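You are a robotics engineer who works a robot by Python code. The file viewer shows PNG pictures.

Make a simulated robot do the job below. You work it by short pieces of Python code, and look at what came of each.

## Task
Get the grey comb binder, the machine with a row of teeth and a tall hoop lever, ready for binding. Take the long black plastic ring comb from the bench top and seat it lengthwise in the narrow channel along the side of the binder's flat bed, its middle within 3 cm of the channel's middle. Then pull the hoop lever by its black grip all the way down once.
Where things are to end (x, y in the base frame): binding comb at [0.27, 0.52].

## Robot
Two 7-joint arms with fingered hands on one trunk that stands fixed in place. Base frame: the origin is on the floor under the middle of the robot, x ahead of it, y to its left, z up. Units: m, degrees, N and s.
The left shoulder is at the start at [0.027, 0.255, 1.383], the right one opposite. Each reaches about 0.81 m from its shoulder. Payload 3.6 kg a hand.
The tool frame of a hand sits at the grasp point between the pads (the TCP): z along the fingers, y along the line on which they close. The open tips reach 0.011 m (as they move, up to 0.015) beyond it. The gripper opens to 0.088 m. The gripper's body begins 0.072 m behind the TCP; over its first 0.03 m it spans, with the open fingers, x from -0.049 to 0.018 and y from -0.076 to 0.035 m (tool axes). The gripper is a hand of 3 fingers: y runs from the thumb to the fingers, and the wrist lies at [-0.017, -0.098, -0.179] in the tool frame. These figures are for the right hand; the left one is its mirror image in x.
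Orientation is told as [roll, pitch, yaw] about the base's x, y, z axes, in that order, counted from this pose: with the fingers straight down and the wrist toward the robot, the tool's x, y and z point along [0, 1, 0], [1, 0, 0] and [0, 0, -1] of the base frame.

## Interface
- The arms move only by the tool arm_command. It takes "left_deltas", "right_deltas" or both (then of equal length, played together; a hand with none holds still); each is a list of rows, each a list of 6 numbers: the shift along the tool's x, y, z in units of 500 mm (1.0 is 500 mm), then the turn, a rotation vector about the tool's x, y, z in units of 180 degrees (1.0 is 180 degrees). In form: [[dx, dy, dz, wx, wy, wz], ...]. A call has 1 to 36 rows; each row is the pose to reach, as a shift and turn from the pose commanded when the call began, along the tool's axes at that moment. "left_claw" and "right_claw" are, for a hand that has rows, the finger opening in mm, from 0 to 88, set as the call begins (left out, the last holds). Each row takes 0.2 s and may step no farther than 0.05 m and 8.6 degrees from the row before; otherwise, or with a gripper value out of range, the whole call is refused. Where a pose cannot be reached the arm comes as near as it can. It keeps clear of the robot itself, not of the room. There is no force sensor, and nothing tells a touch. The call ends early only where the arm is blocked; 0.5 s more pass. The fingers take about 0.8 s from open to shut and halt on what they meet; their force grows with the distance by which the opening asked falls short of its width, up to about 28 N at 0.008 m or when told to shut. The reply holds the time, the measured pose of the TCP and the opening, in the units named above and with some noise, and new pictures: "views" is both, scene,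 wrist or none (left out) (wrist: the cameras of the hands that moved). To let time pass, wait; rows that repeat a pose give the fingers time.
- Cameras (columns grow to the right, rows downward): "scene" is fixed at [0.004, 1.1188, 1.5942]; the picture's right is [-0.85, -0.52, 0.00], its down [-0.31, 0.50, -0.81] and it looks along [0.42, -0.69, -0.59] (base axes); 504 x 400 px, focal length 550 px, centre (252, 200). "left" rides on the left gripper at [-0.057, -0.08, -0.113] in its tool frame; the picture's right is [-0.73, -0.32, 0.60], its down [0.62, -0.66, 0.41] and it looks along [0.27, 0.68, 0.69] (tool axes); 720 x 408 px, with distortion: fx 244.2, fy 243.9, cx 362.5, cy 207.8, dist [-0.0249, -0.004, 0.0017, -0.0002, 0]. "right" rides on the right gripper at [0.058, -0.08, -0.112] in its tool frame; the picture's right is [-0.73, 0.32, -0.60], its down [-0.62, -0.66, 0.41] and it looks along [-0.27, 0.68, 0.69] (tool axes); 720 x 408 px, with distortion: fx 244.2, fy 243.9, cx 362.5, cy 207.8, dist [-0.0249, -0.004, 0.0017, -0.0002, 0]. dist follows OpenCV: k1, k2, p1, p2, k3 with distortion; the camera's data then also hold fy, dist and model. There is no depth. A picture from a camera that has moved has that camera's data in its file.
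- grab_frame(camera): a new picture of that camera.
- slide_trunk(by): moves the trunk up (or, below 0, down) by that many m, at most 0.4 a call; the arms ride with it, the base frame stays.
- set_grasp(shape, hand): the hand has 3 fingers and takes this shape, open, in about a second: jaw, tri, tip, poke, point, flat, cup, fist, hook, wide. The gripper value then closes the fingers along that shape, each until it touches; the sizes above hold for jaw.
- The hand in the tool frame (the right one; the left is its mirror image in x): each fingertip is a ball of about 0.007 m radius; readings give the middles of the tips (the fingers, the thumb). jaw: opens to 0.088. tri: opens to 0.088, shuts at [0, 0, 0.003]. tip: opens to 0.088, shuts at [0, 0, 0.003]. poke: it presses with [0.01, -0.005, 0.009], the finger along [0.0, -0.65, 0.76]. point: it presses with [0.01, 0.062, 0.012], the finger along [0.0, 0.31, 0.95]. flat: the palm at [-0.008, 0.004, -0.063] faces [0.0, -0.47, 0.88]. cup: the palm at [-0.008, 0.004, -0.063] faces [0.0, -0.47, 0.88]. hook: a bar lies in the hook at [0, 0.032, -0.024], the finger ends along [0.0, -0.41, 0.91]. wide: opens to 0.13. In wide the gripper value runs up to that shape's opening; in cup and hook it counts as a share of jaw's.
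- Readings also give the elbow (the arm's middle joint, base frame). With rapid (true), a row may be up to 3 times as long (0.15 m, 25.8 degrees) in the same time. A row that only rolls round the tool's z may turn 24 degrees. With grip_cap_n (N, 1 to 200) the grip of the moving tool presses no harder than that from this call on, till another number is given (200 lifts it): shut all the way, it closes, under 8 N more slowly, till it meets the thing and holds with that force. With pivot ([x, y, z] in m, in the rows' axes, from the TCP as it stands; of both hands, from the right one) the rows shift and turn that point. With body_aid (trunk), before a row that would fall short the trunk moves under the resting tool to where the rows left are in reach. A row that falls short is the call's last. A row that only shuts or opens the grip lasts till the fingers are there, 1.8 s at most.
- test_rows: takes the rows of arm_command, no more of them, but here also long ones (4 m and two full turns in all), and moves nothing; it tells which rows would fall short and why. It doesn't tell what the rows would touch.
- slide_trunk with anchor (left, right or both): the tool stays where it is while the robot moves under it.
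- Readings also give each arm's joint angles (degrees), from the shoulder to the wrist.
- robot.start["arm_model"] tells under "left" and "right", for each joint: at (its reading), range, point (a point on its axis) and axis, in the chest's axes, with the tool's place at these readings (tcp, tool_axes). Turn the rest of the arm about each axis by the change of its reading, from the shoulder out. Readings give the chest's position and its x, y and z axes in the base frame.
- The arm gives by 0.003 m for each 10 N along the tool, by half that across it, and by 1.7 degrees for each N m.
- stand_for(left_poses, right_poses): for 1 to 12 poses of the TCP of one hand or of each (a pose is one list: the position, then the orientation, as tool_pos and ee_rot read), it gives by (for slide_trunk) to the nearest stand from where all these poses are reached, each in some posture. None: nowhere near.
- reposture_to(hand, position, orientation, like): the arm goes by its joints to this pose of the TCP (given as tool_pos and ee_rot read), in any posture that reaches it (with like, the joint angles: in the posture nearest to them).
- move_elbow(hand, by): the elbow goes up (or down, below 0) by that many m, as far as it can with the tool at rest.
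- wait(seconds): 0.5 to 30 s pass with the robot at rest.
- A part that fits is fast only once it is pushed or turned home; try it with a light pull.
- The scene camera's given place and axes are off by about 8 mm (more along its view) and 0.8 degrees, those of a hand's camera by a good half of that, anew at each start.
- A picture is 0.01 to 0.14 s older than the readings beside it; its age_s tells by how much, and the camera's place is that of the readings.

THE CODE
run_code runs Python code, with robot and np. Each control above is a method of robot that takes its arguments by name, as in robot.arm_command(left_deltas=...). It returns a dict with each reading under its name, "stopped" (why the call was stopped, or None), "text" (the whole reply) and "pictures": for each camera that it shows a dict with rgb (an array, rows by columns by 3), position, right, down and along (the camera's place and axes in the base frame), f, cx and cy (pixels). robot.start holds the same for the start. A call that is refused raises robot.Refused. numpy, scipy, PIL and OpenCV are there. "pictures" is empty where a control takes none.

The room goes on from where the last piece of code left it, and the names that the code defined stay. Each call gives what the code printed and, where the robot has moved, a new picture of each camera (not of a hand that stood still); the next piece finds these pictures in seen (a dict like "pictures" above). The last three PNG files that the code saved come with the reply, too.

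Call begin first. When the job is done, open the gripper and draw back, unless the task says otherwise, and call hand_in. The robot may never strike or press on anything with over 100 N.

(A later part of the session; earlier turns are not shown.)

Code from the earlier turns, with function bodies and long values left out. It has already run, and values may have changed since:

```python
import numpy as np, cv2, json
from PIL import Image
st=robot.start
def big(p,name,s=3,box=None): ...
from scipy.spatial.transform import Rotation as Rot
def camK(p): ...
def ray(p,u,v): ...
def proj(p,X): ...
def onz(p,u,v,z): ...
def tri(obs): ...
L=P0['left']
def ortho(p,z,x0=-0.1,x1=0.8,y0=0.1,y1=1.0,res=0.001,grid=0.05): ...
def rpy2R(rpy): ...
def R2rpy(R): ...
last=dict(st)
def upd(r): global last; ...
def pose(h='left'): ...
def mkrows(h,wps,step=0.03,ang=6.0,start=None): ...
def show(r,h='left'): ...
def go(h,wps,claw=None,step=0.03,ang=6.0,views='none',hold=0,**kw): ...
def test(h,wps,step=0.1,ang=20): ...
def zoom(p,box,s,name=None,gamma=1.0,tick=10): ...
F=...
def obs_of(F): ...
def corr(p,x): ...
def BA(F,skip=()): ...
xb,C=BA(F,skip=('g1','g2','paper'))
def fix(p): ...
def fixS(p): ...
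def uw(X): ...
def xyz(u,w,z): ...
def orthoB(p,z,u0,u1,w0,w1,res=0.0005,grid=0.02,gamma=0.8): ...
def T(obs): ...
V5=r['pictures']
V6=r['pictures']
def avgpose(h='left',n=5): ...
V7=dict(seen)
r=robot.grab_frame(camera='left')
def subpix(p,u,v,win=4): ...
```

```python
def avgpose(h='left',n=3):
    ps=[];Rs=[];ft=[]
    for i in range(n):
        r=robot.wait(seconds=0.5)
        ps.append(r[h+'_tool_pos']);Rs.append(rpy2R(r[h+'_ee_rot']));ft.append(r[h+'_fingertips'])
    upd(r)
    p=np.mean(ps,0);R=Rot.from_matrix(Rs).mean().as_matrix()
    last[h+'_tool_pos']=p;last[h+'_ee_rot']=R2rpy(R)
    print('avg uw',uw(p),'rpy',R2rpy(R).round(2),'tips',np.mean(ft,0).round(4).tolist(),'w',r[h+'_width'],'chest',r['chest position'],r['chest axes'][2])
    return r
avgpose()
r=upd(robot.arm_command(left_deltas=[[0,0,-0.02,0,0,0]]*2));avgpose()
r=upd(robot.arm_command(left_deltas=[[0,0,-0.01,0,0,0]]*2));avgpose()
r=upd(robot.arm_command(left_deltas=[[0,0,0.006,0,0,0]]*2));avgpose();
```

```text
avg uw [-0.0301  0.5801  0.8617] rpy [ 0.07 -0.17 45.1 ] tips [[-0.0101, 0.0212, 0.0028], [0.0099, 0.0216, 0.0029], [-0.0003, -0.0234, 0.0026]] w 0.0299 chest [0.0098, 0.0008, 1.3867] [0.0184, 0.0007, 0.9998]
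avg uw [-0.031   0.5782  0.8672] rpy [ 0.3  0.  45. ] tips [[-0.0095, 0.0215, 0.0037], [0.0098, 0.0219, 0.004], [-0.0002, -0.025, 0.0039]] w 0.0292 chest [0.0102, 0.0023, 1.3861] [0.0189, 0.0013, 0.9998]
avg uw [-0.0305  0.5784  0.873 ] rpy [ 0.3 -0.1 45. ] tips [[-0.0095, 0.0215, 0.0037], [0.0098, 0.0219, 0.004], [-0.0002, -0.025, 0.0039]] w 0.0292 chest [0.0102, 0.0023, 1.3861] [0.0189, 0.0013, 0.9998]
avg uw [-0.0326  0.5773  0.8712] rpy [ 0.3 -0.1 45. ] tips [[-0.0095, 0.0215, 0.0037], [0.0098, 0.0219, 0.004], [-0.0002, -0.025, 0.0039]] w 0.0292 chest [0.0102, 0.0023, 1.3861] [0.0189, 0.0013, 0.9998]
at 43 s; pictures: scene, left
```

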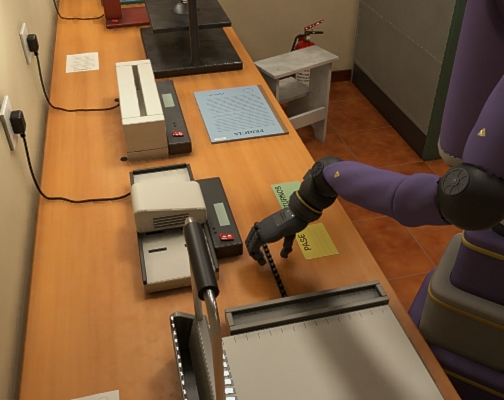

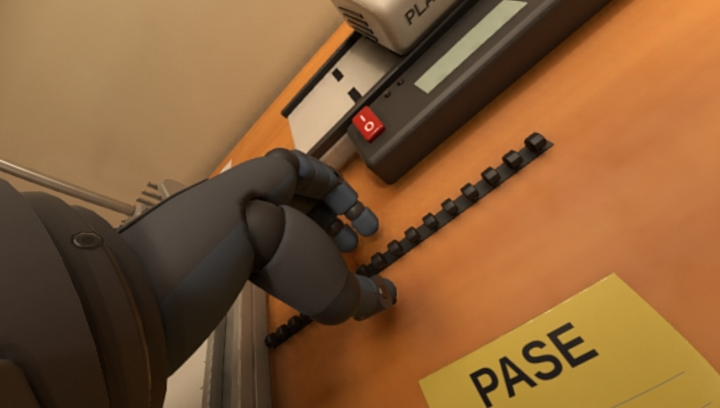

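```python
def tipsoverlay(p,tips,pos,R,box,s,gamma=0.6):
    im=zoom(p,box,s,None,gamma)
    K,d,Rc,c=camK(p)
    for t in tips:
        X=pos+R@np.array(t);uv=proj(p,X)[0];rad=0.007/((X-c)@Rc[:,2])*244
        cv2.circle(im,(int((uv[0]-box[0]+.5)*s),int((uv[1]-box[1]+.5)*s)),int(rad*s),(0,255,0),1)
    return im
r=upd(robot.arm_command(left_deltas=[[0]*6],views='both'))
V8=r['pictures'];p,R=pose()
tips30=[[-0.0098,0.022,0.0035],[0.01,0.022,0.0035],[0,-0.0235,0.0027]]
tips88=[[-0.01,0.051,0.003],[0.01,0.051,0.003],[0,-0.0518,0.001]]
a=tipsoverlay(fix(V8['left']),tips30,p,R,(300,170,440,380),5)
b=tipsoverlay(fix(L),tips88,np.array(st['left_tool_pos']),rpy2R(st['left_ee_rot']),(300,170,440,380),5)
Image.fromarray(np.hstack([a,b])).save('a.png')
box=(230,210,310,290);im=zoom(V8['scene'],box,10,None,0.6)
for t in tips30:
    uv=proj(fixS(V8['scene']),p+R@np.array(t))[0];cv2.circle(im,(int((uv[0]-box[0]+.5)*10),int((uv[1]-box[1]+.5)*10)),36,(0,255,0),1)
Image.fromarray(im).save('b.png')
```

```text
at 43 s; pictures: scene, a.png, b.png
```

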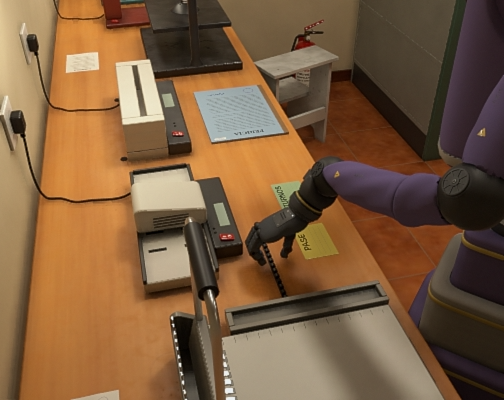

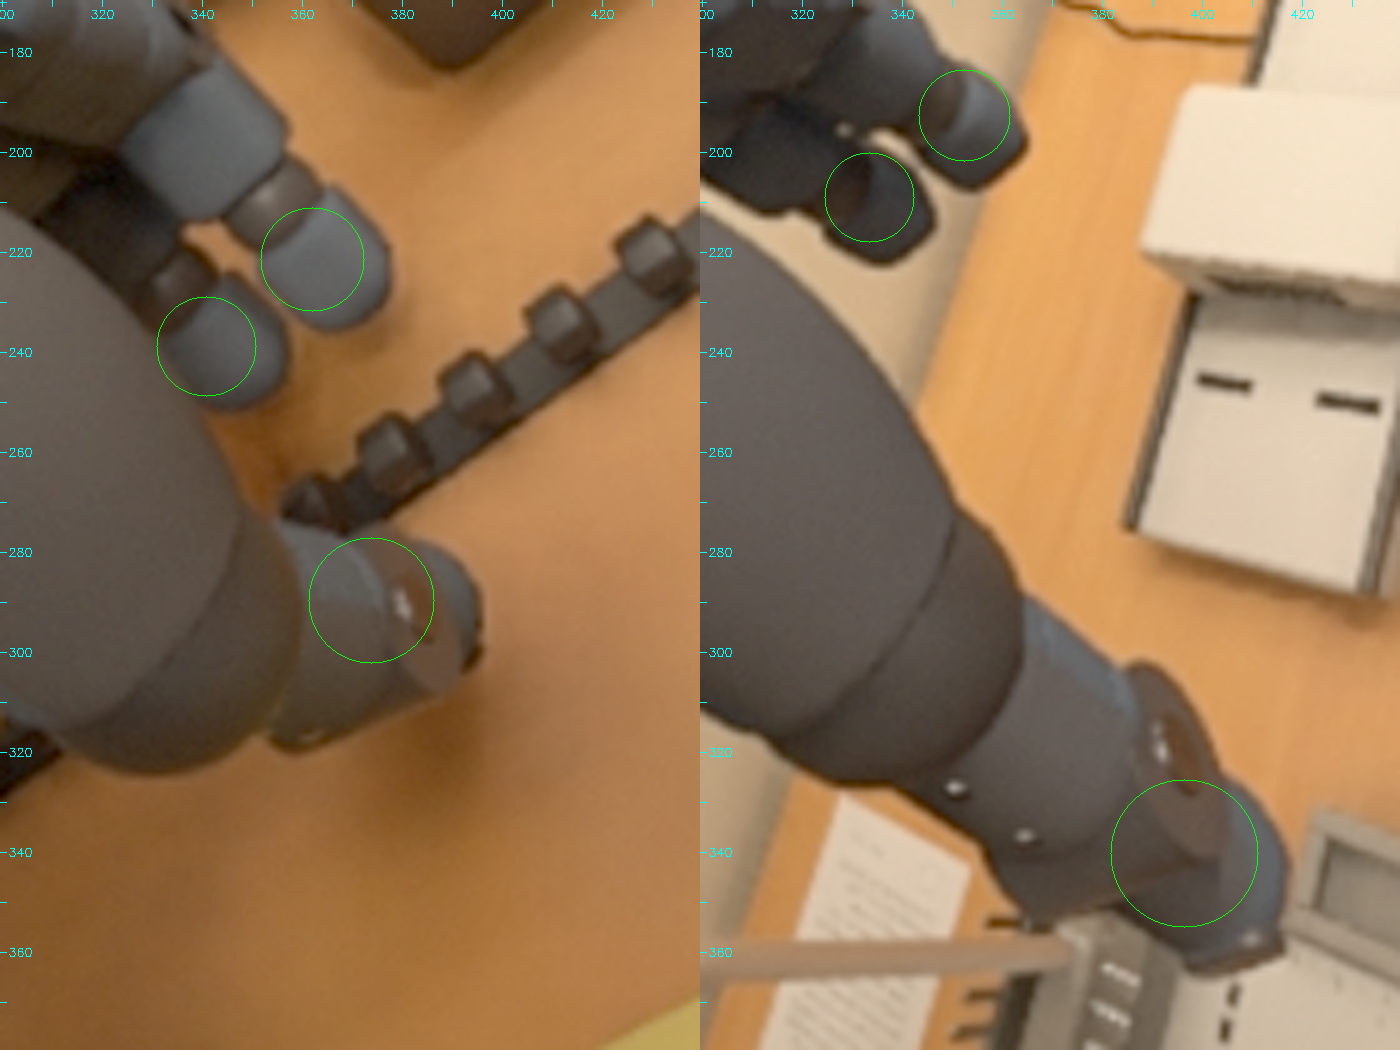

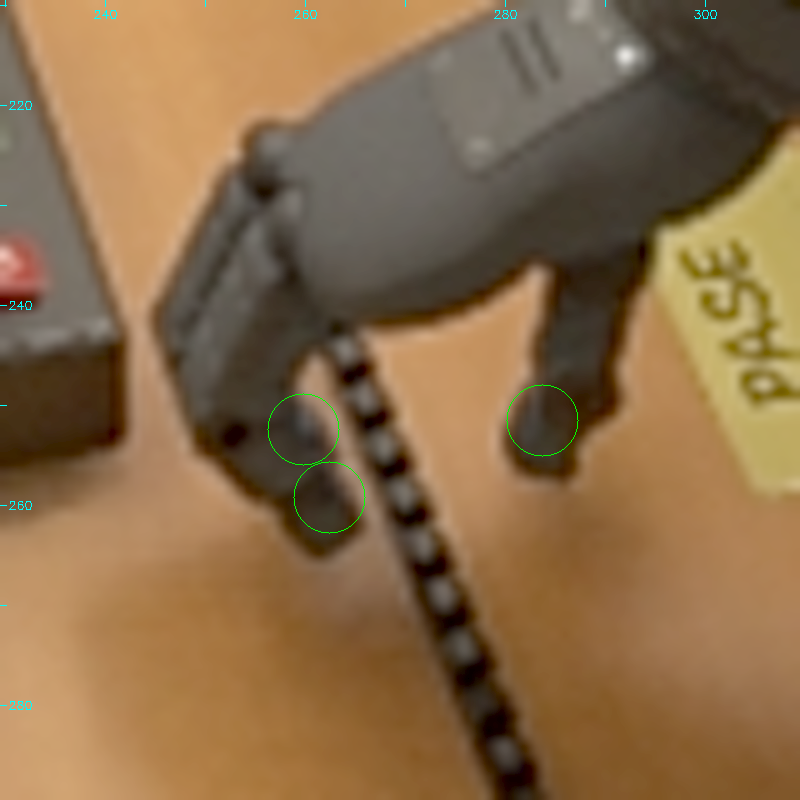

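```python
avgpose()
r=go('left',[(xyz(-0.0305,0.5795,0.863),[0,0,45])],step=0.005,hold=1)
avgpose()
r=upd(robot.arm_command(left_deltas=[[0]*6]*5,left_claw=0,grip_cap_n=10,views='both'));show(r)
V9=r['pictures'];avgpose()
zoom(V9['left'],(250,120,650,400),3,'a.png',0.7);
zoom(V9['scene'],(220,190,340,300),8,'b.png',0.7);
```

```text
avg uw [-0.0327  0.5773  0.8712] rpy [ 0.3 -0.1 45. ] tips [[-0.0095, 0.0215, 0.0037], [0.0098, 0.0219, 0.004], [-0.0002, -0.025, 0.0039]] w 0.0292 chest [0.0102, 0.0023, 1.3861] [0.0189, 0.0013, 0.9998]
t 45.8 stop None pos [0.3881, 0.4307, 0.8636] rot [0.3, -0.1, 45.0] w 0.0293 q [4.5, 47.4, -35.9, 92.3, 2.1, -63.2, 88.9] elb [0.0627, 0.4763, 1.1653] chest [0.0101, 0.0022, 1.3862]
avg uw [-0.03    0.579   0.8635] rpy [ 0.3 -0.1 45. ] tips [[-0.0095, 0.0215, 0.0037], [0.0098, 0.0219, 0.004], [-0.0001, -0.0236, 0.0031]] w 0.0286 chest [0.0102, 0.0022, 1.3861] [0.0188, 0.0012, 0.9998]
t 49.7 stop None pos [0.3881, 0.4305, 0.8635] rot [0.3, -0.1, 45.0] w 0.0057 q [4.5, 47.4, -35.9, 92.3, 2.1, -63.2, 88.9] elb [0.0627, 0.4763, 1.1653] chest [0.0102, 0.0022, 1.3861]
avg uw [-0.03    0.579   0.8635] rpy [ 0.3 -0.1 45. ] tips [[-0.0094, 0.009, 0.0024], [0.0101, 0.0105, 0.0036], [-0.0005, -0.0113, 0.0026]] w 0.0057 chest [0.0102, 0.0022, 1.3861] [0.0188, 0.0012, 0.9998]
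at 51 s; pictures: scene, left, a.png, b.png
```

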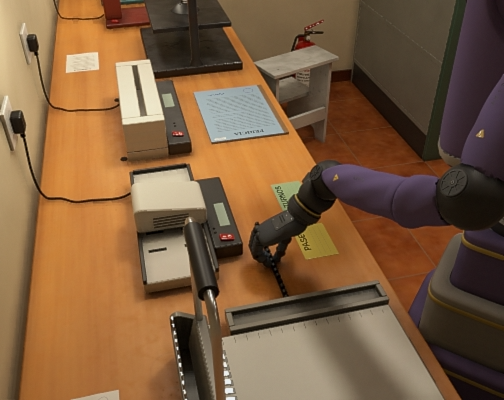

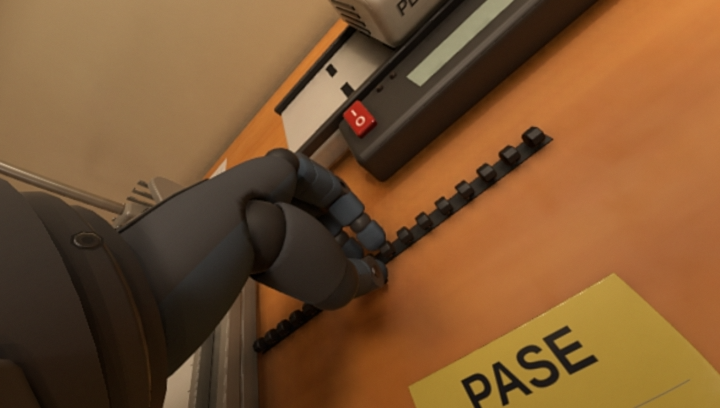

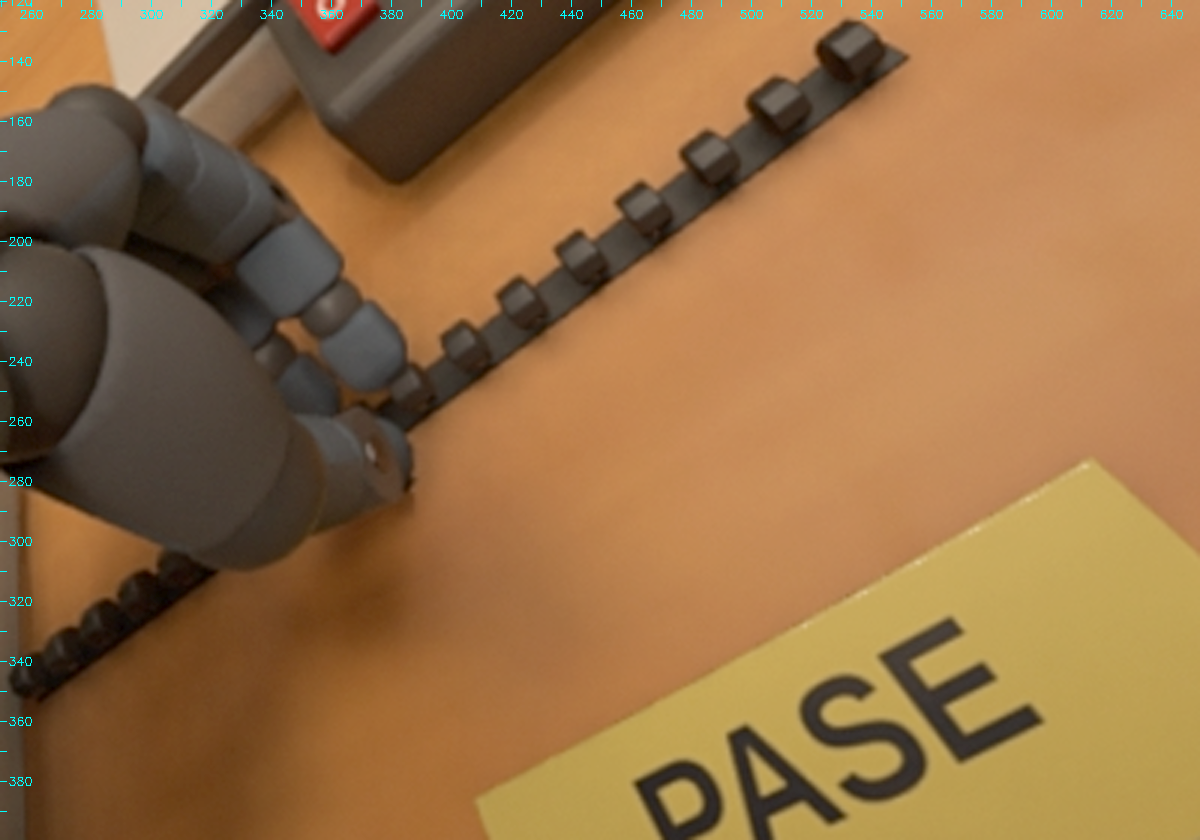

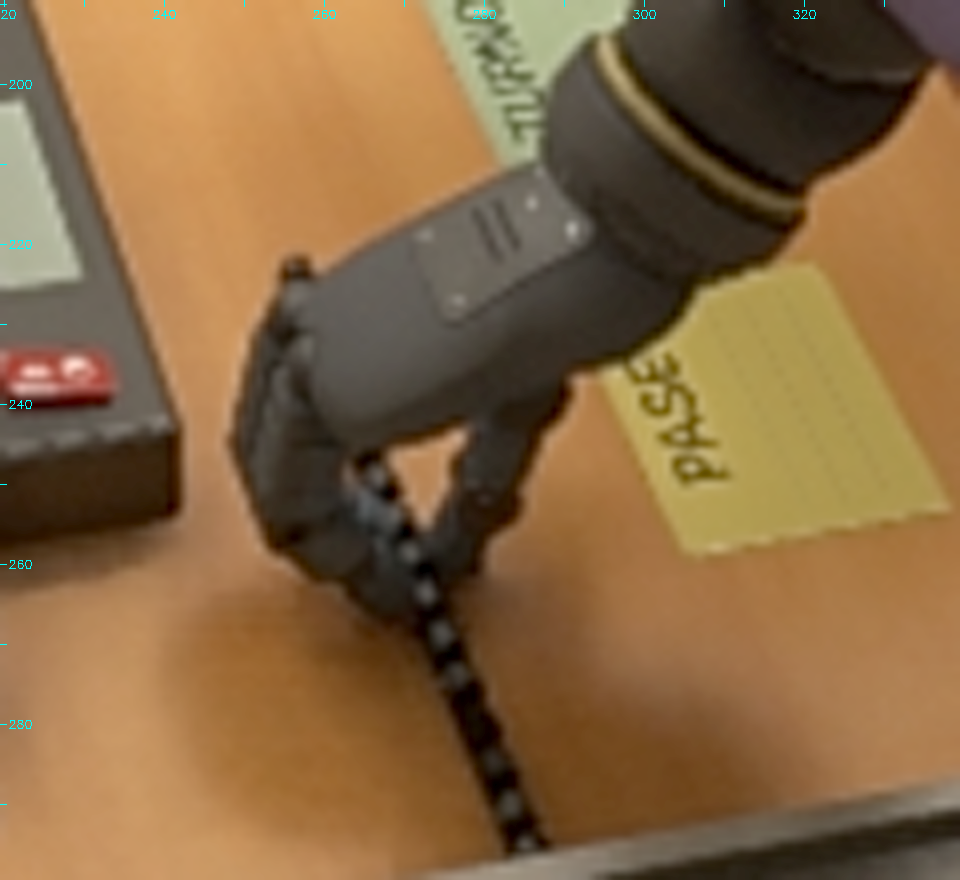

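```python
r=go('left',[(xyz(-0.027,0.579,0.866),[0,0,45]),(xyz(-0.024,0.579,0.885),[0,0,45])],step=0.004,hold=1,views='both')
V10=r['pictures'];print(r['left_fingertips'])
zoom(V10['left'],(230,100,630,380),3,'a.png',0.7);
zoom(V10['scene'],(220,190,340,310),8,'b.png',0.7);
```

```text
t 52.7 stop None pos [0.3931, 0.4275, 0.8832] rot [-0.1, 0.1, 45.2] w 0.0038 q [5.1, 50.1, -35.7, 97.1, 4.9, -66.3, 88.8] elb [0.0684, 0.4818, 1.1731] chest [0.0103, 0.0013, 1.3828]
[[-0.0094, 0.009, 0.0024], [0.0102, 0.0089, 0.0033], [0.0007, -0.0109, 0.003]]
at 53 s; pictures: scene, left, a.png, b.png
```

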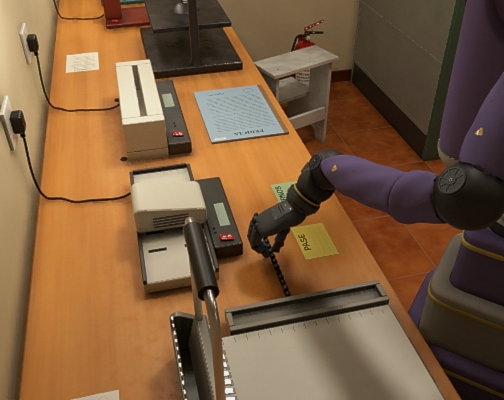

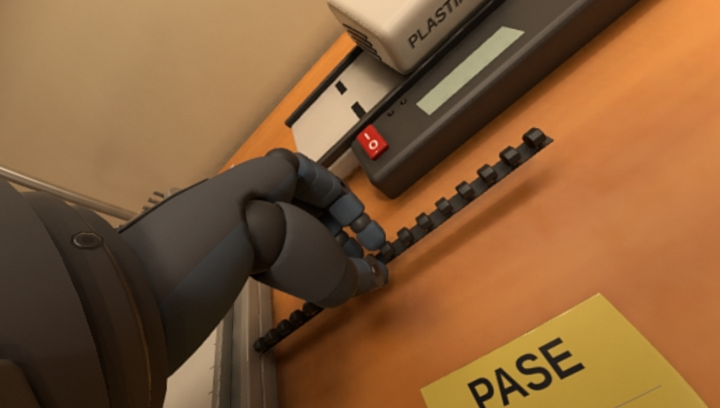

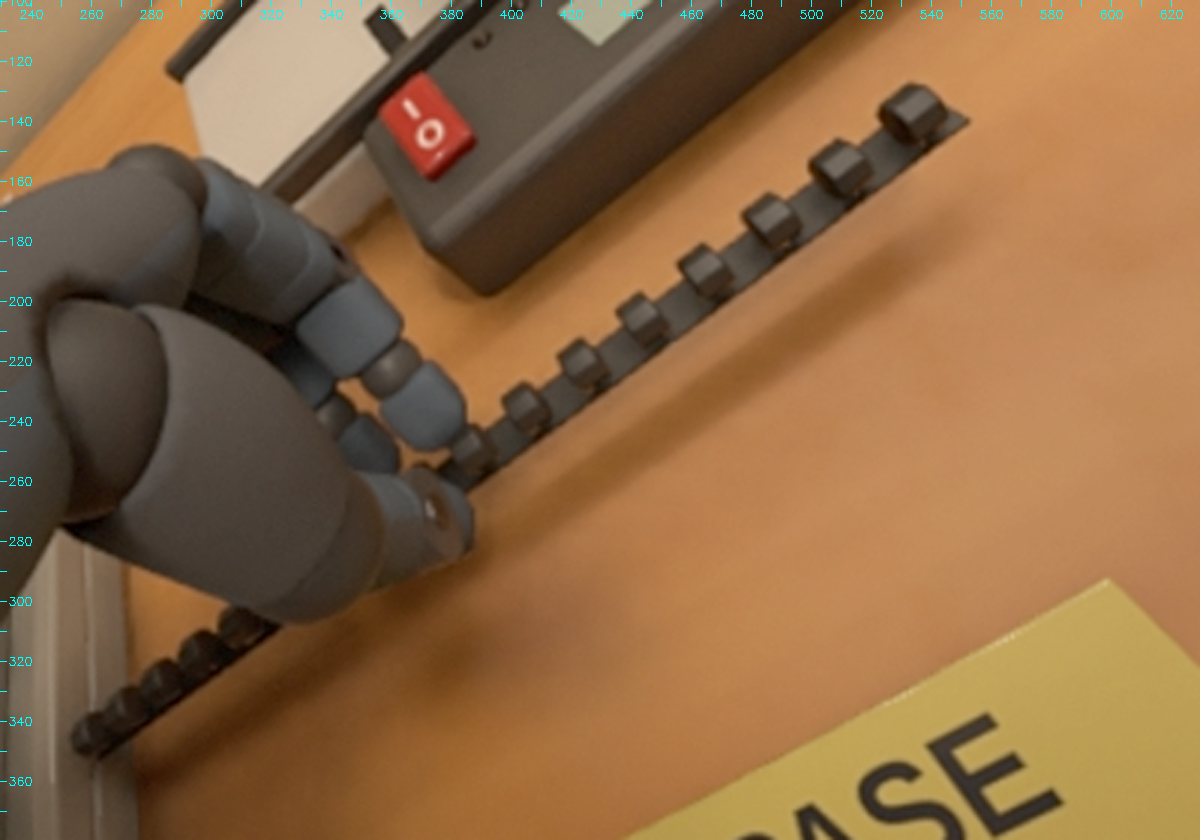

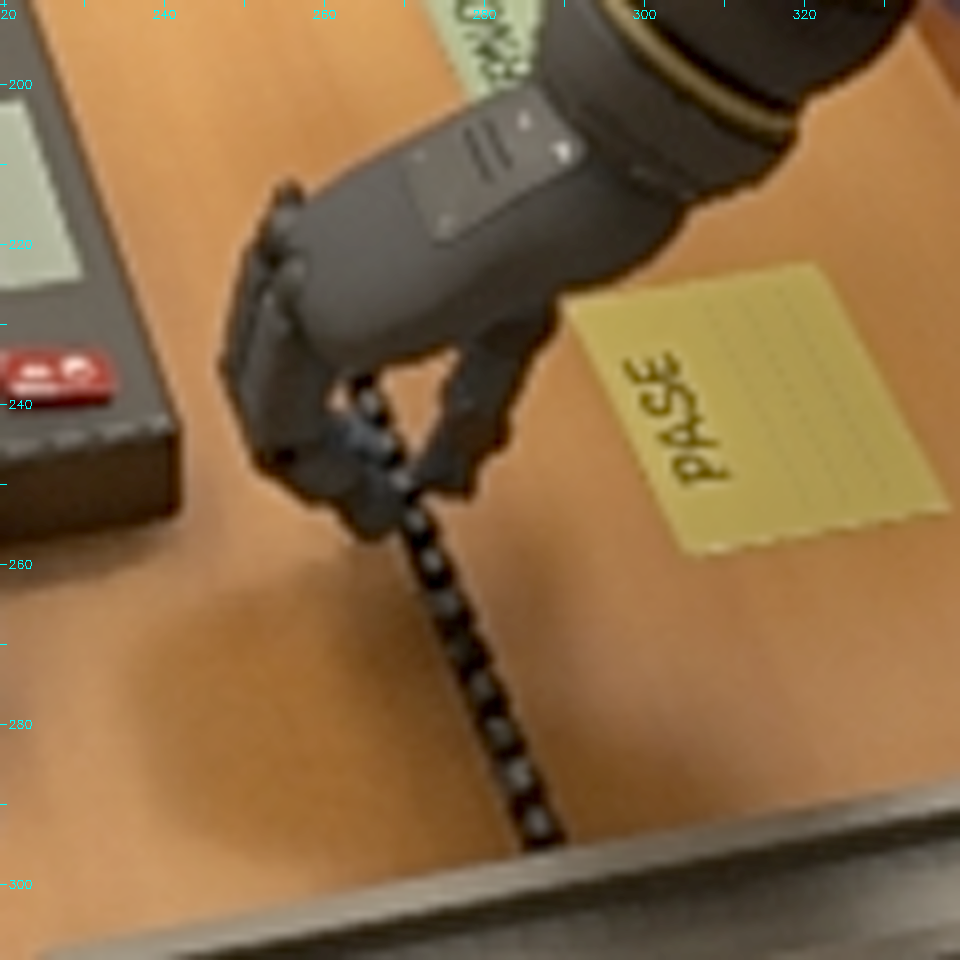

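```python
CH=(-0.1758,0.554)
wp=[(xyz(-0.03,0.57,0.96),[0,0,45]),(xyz(-0.12,0.55,0.96),[0,0,0]),(xyz(*CH,0.96),[0,0,-45]),(xyz(*CH,0.89),[0,0,-45])]
test('left',wp)
r=go('left',wp[:3],step=0.02,ang=4.5,hold=1,views='both')
V11=r['pictures'];print(r['left_fingertips'])
big(V11['left'],'a.png',2)
```

```text
every row is in reach
left fingertips at the last pose, as now bent (base frame): [[0.266, 0.503, 0.886], [0.28, 0.517, 0.886], [0.259, 0.524, 0.886]]
t 59.7 stop None pos [0.2663, 0.5163, 0.9583] rot [0.2, -0.1, -45.0] w 0.0037 q [-39.2, 57.9, 22.2, 93.1, 100.8, -53.3, -72.9] elb [-0.0521, 0.5247, 1.2424] chest [0.0085, 0.002, 1.382]
[[-0.0094, 0.009, 0.0024], [0.0102, 0.0089, 0.0033], [0.0007, -0.0109, 0.003]]
at 60 s; pictures: scene, left, a.png
```

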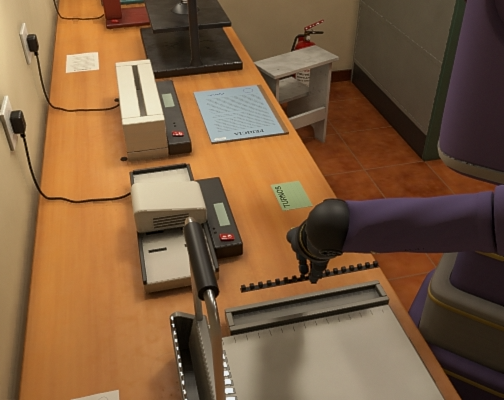

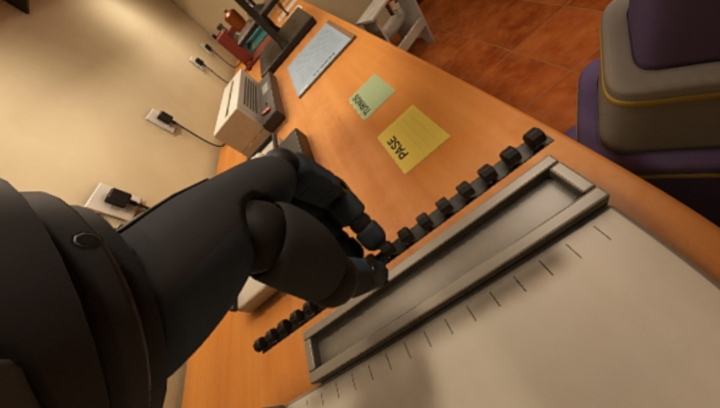

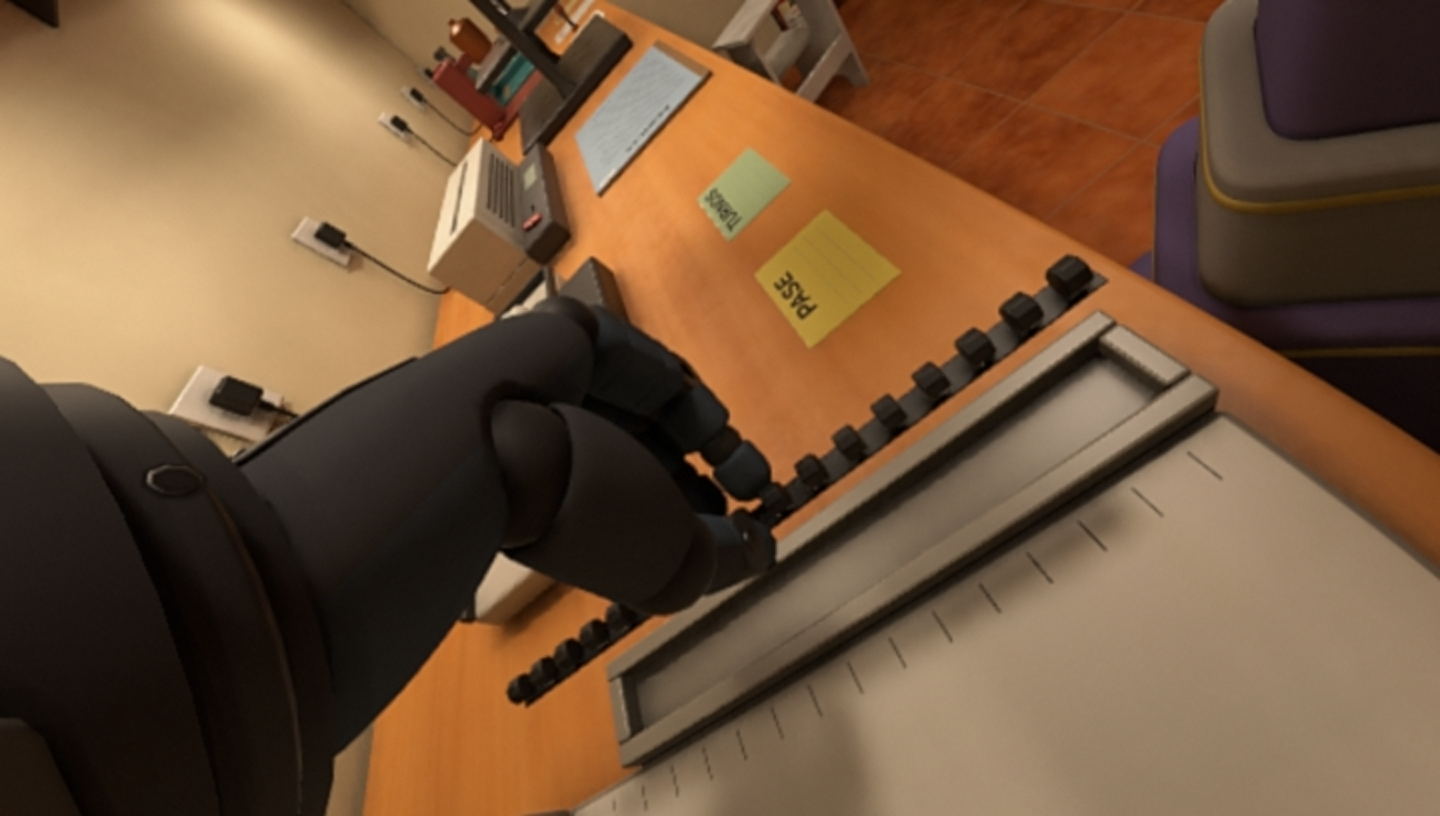

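```python
avgpose()
r=go('left',[(xyz(*CH,0.905),[0,0,-45])],step=0.012,hold=2,views='both')
V12=r['pictures'];avgpose()
z=pose()[0][2]
Image.fromarray(np.hstack([orthoB(fix(V11['left']),0.872,-0.22,-0.13,0.40,0.71,res=0.0003,grid=0.01),orthoB(fix(V12['left']),0.872,-0.22,-0.13,0.40,0.71,res=0.0003,grid=0.01),orthoB(fix(V12['left']),z-0.0175,-0.22,-0.13,0.40,0.71,res=0.0003,grid=0.01),orthoB(fixS(V12['scene']),z-0.014,-0.22,-0.13,0.40,0.71,res=0.0003,grid=0.01)])).save('a.png')
big(V12['left'],'b.png',2)
```

```text
avg uw [-0.1771  0.5538  0.9587] rpy [  0.3   0.  -44.9] tips [[-0.0094, 0.009, 0.0024], [0.0102, 0.0089, 0.0033], [0.0007, -0.0109, 0.003]] w 0.0037 chest [0.0082, 0.0019, 1.382] [0.0192, 0.0017, 0.9998]
t 62.9 stop None pos [0.2673, 0.5154, 0.9036] rot [0.0, 0.0, -44.9] w 0.0037 q [-28.6, 54.0, 11.6, 83.5, 99.4, -52.3, -79.4] elb [-0.0361, 0.5101, 1.2146] chest [0.0083, 0.0018, 1.382]
avg uw [-0.1753  0.5535  0.9037] rpy [  0.    0.  -44.9] tips [[-0.0094, 0.009, 0.0024], [0.0102, 0.0089, 0.0033], [0.0002, -0.0112, 0.0025]] w 0.0053 chest [0.0083, 0.0019, 1.382] [0.0193, 0.0016, 0.9998]
at 64 s; pictures: scene, left, a.png, b.png
```

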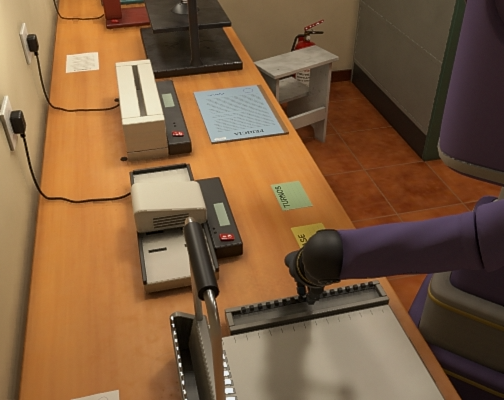

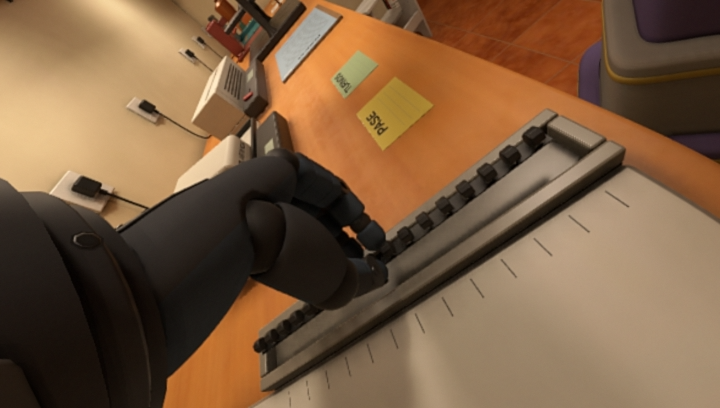

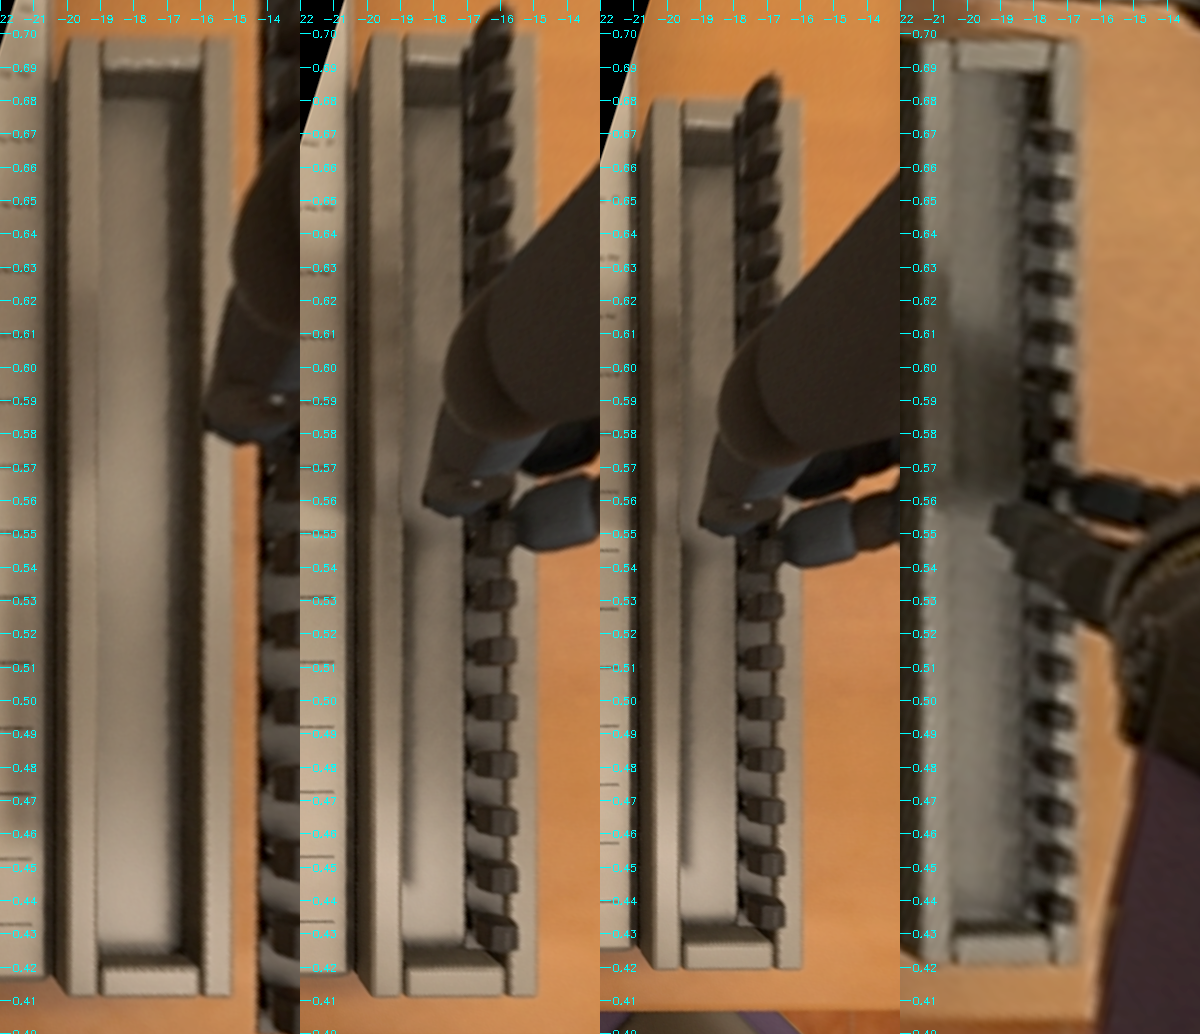

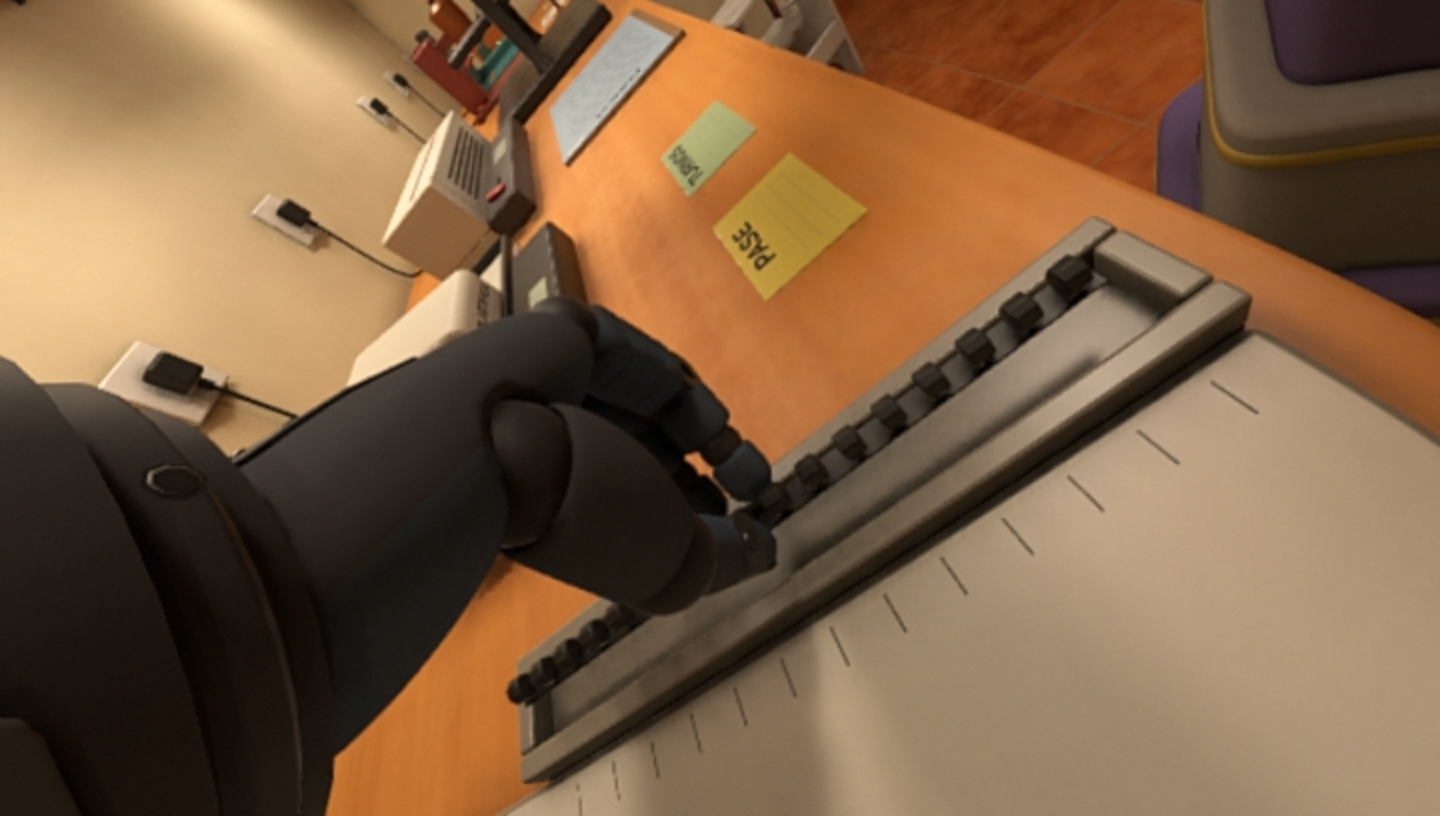

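```python
r=go('left',[(xyz(-0.1748,0.5545,0.888),[0,0,-45])],step=0.005,hold=2,views='both')
V13=r['pictures'];avgpose()
zoom(V13['left'],(230,80,660,408),3,'a.png',0.7);
zoom(V13['scene'],(210,240,400,350),7,'b.png',0.7);
```

```text
t 65.8 stop None pos [0.2702, 0.515, 0.8916] rot [-0.1, 0.0, -45.4] w 0.0053 q [-25.1, 52.6, 9.1, 79.8, 99.2, -53.0, -82.1] elb [-0.0294, 0.5067, 1.2028] chest [0.0083, 0.0019, 1.382]
avg uw [-0.1731  0.555   0.8916] rpy [ -0.1  -0.1 -45.4] tips [[-0.0094, 0.009, 0.0024], [0.0102, 0.0089, 0.0033], [0.0, -0.0114, 0.0022]] w 0.0053 chest [0.0083, 0.0019, 1.382] [0.0193, 0.0016, 0.9998]
at 67 s; pictures: scene, left, a.png, b.png
```

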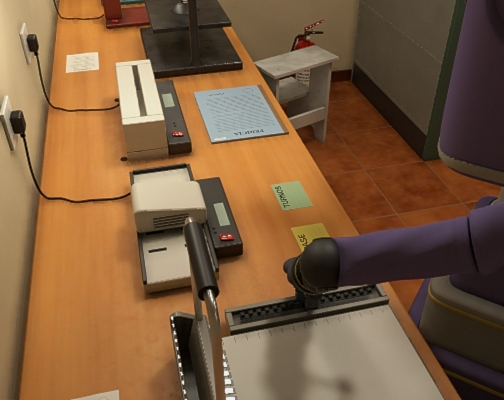

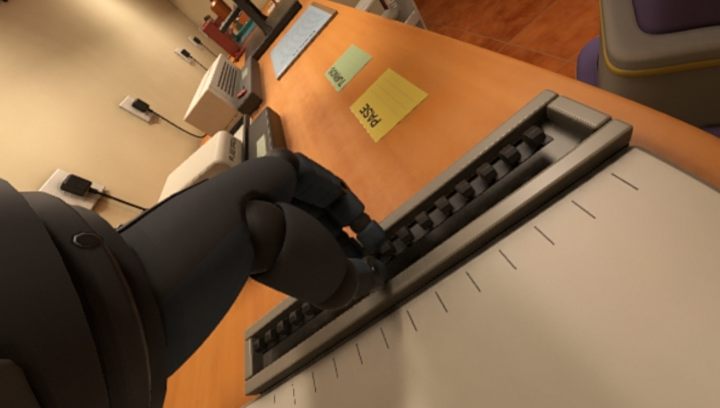

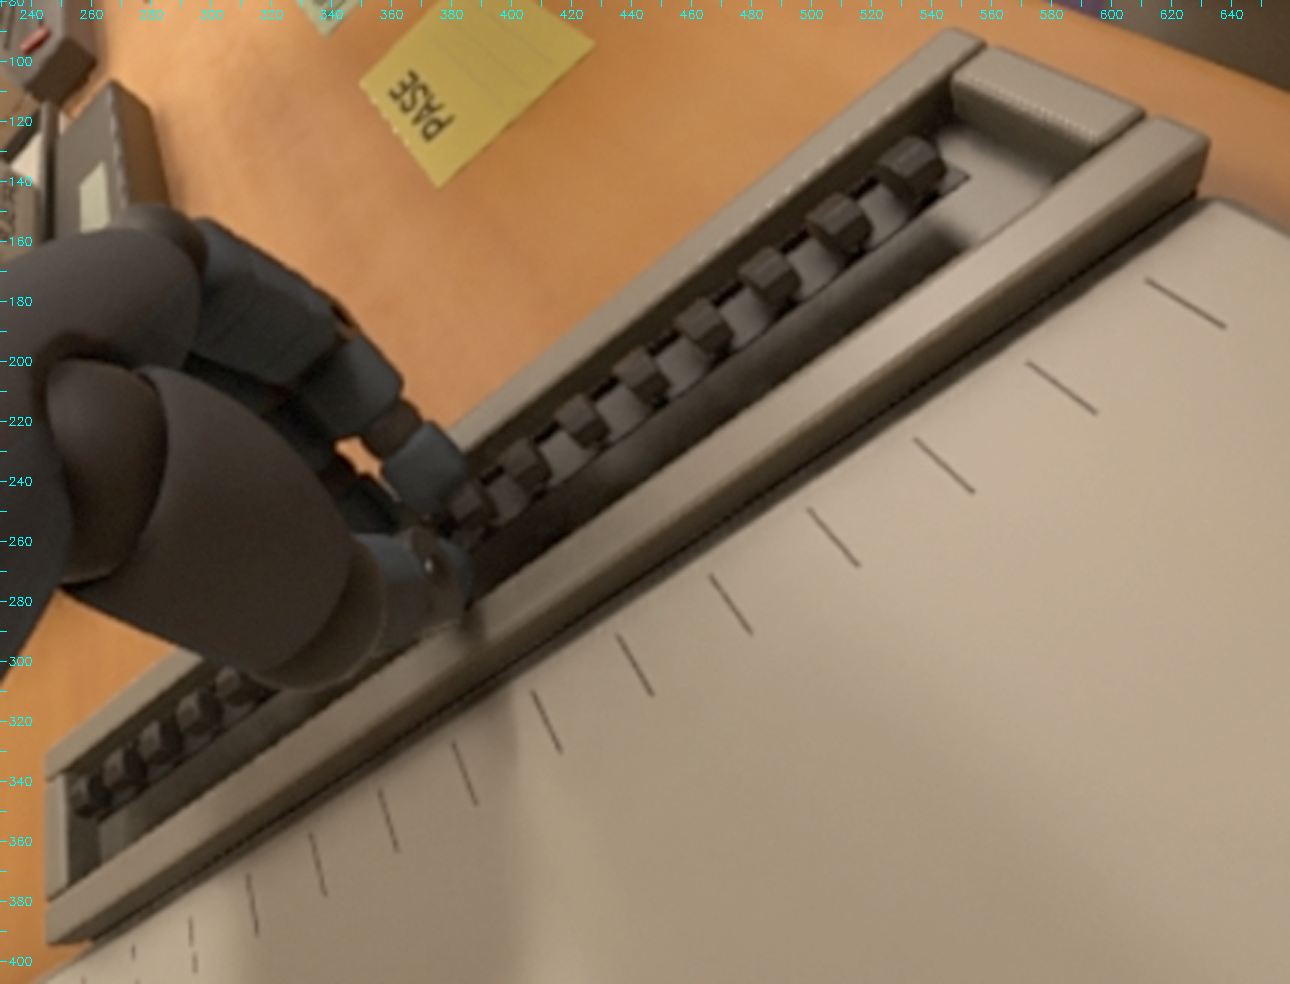

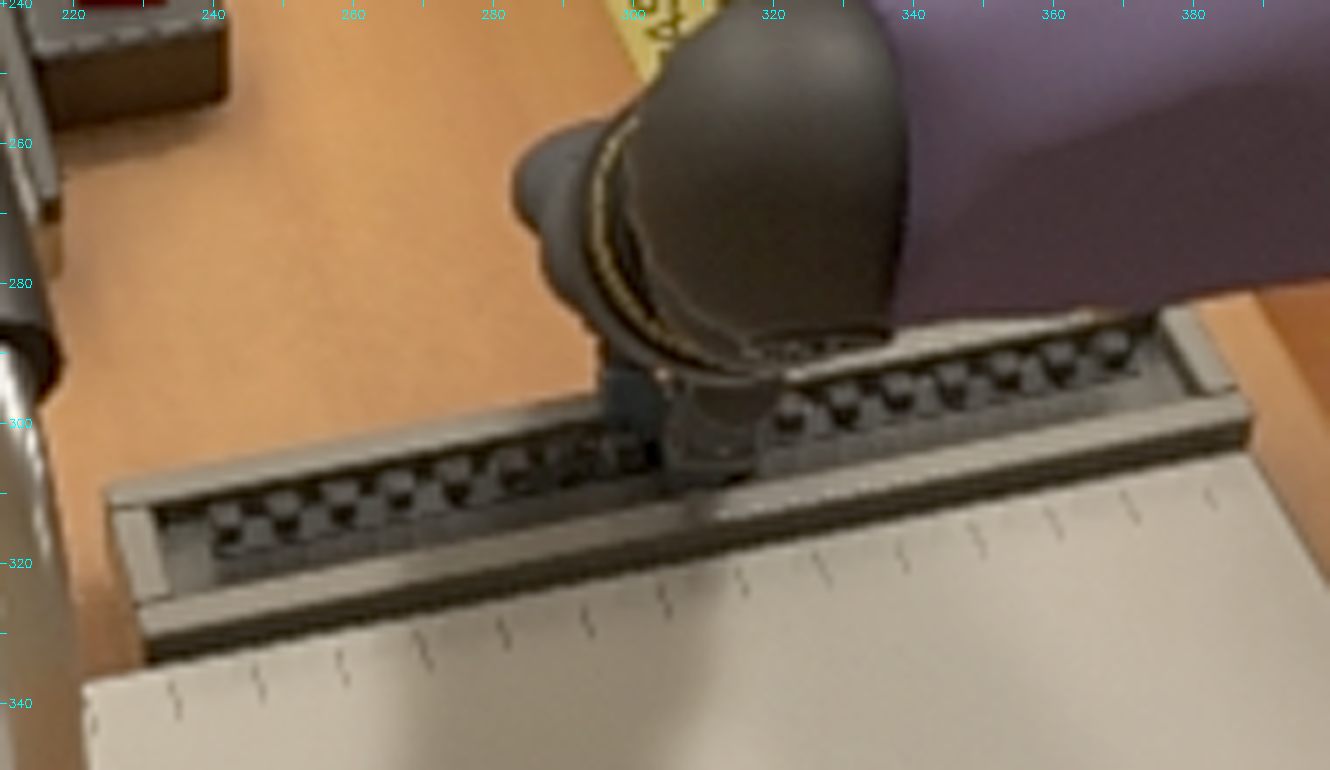

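```python
r=upd(robot.arm_command(left_deltas=[[0,0,-0.005,0,0,0]]*2));avgpose()
r=upd(robot.arm_command(left_deltas=[[0]*6]*4,left_claw=16,views='both'));show(r)
V14=r['pictures'];avgpose()
zoom(V14['left'],(230,80,660,408),3,'a.png',0.7);
zoom(V14['scene'],(210,240,400,350),7,'b.png',0.7);
```

```text
avg uw [-0.1739  0.5558  0.8917] rpy [ -0.1  -0.1 -45.4] tips [[-0.0094, 0.009, 0.0024], [0.0102, 0.0089, 0.0033], [0.0, -0.0114, 0.0022]] w 0.0053 chest [0.0083, 0.0019, 1.3824] [0.0192, 0.0016, 0.9998]
t 70.9 stop None pos [0.27, 0.516, 0.8917] rot [-0.1, -0.1, -45.4] w 0.0151 q [-25.9, 53.5, 8.7, 80.3, 100.3, -52.2, -82.0] elb [-0.0321, 0.5075, 1.2085] chest [0.0083, 0.0019, 1.3824]
avg uw [-0.1739  0.5558  0.8917] rpy [ -0.1  -0.1 -45.4] tips [[-0.0092, 0.0142, 0.0043], [0.0096, 0.0149, 0.0038], [0.0006, -0.0172, 0.0027]] w 0.0151 chest [0.0083, 0.0018, 1.3824] [0.0192, 0.0016, 0.9998]
at 72 s; pictures: scene, left, a.png, b.png
```

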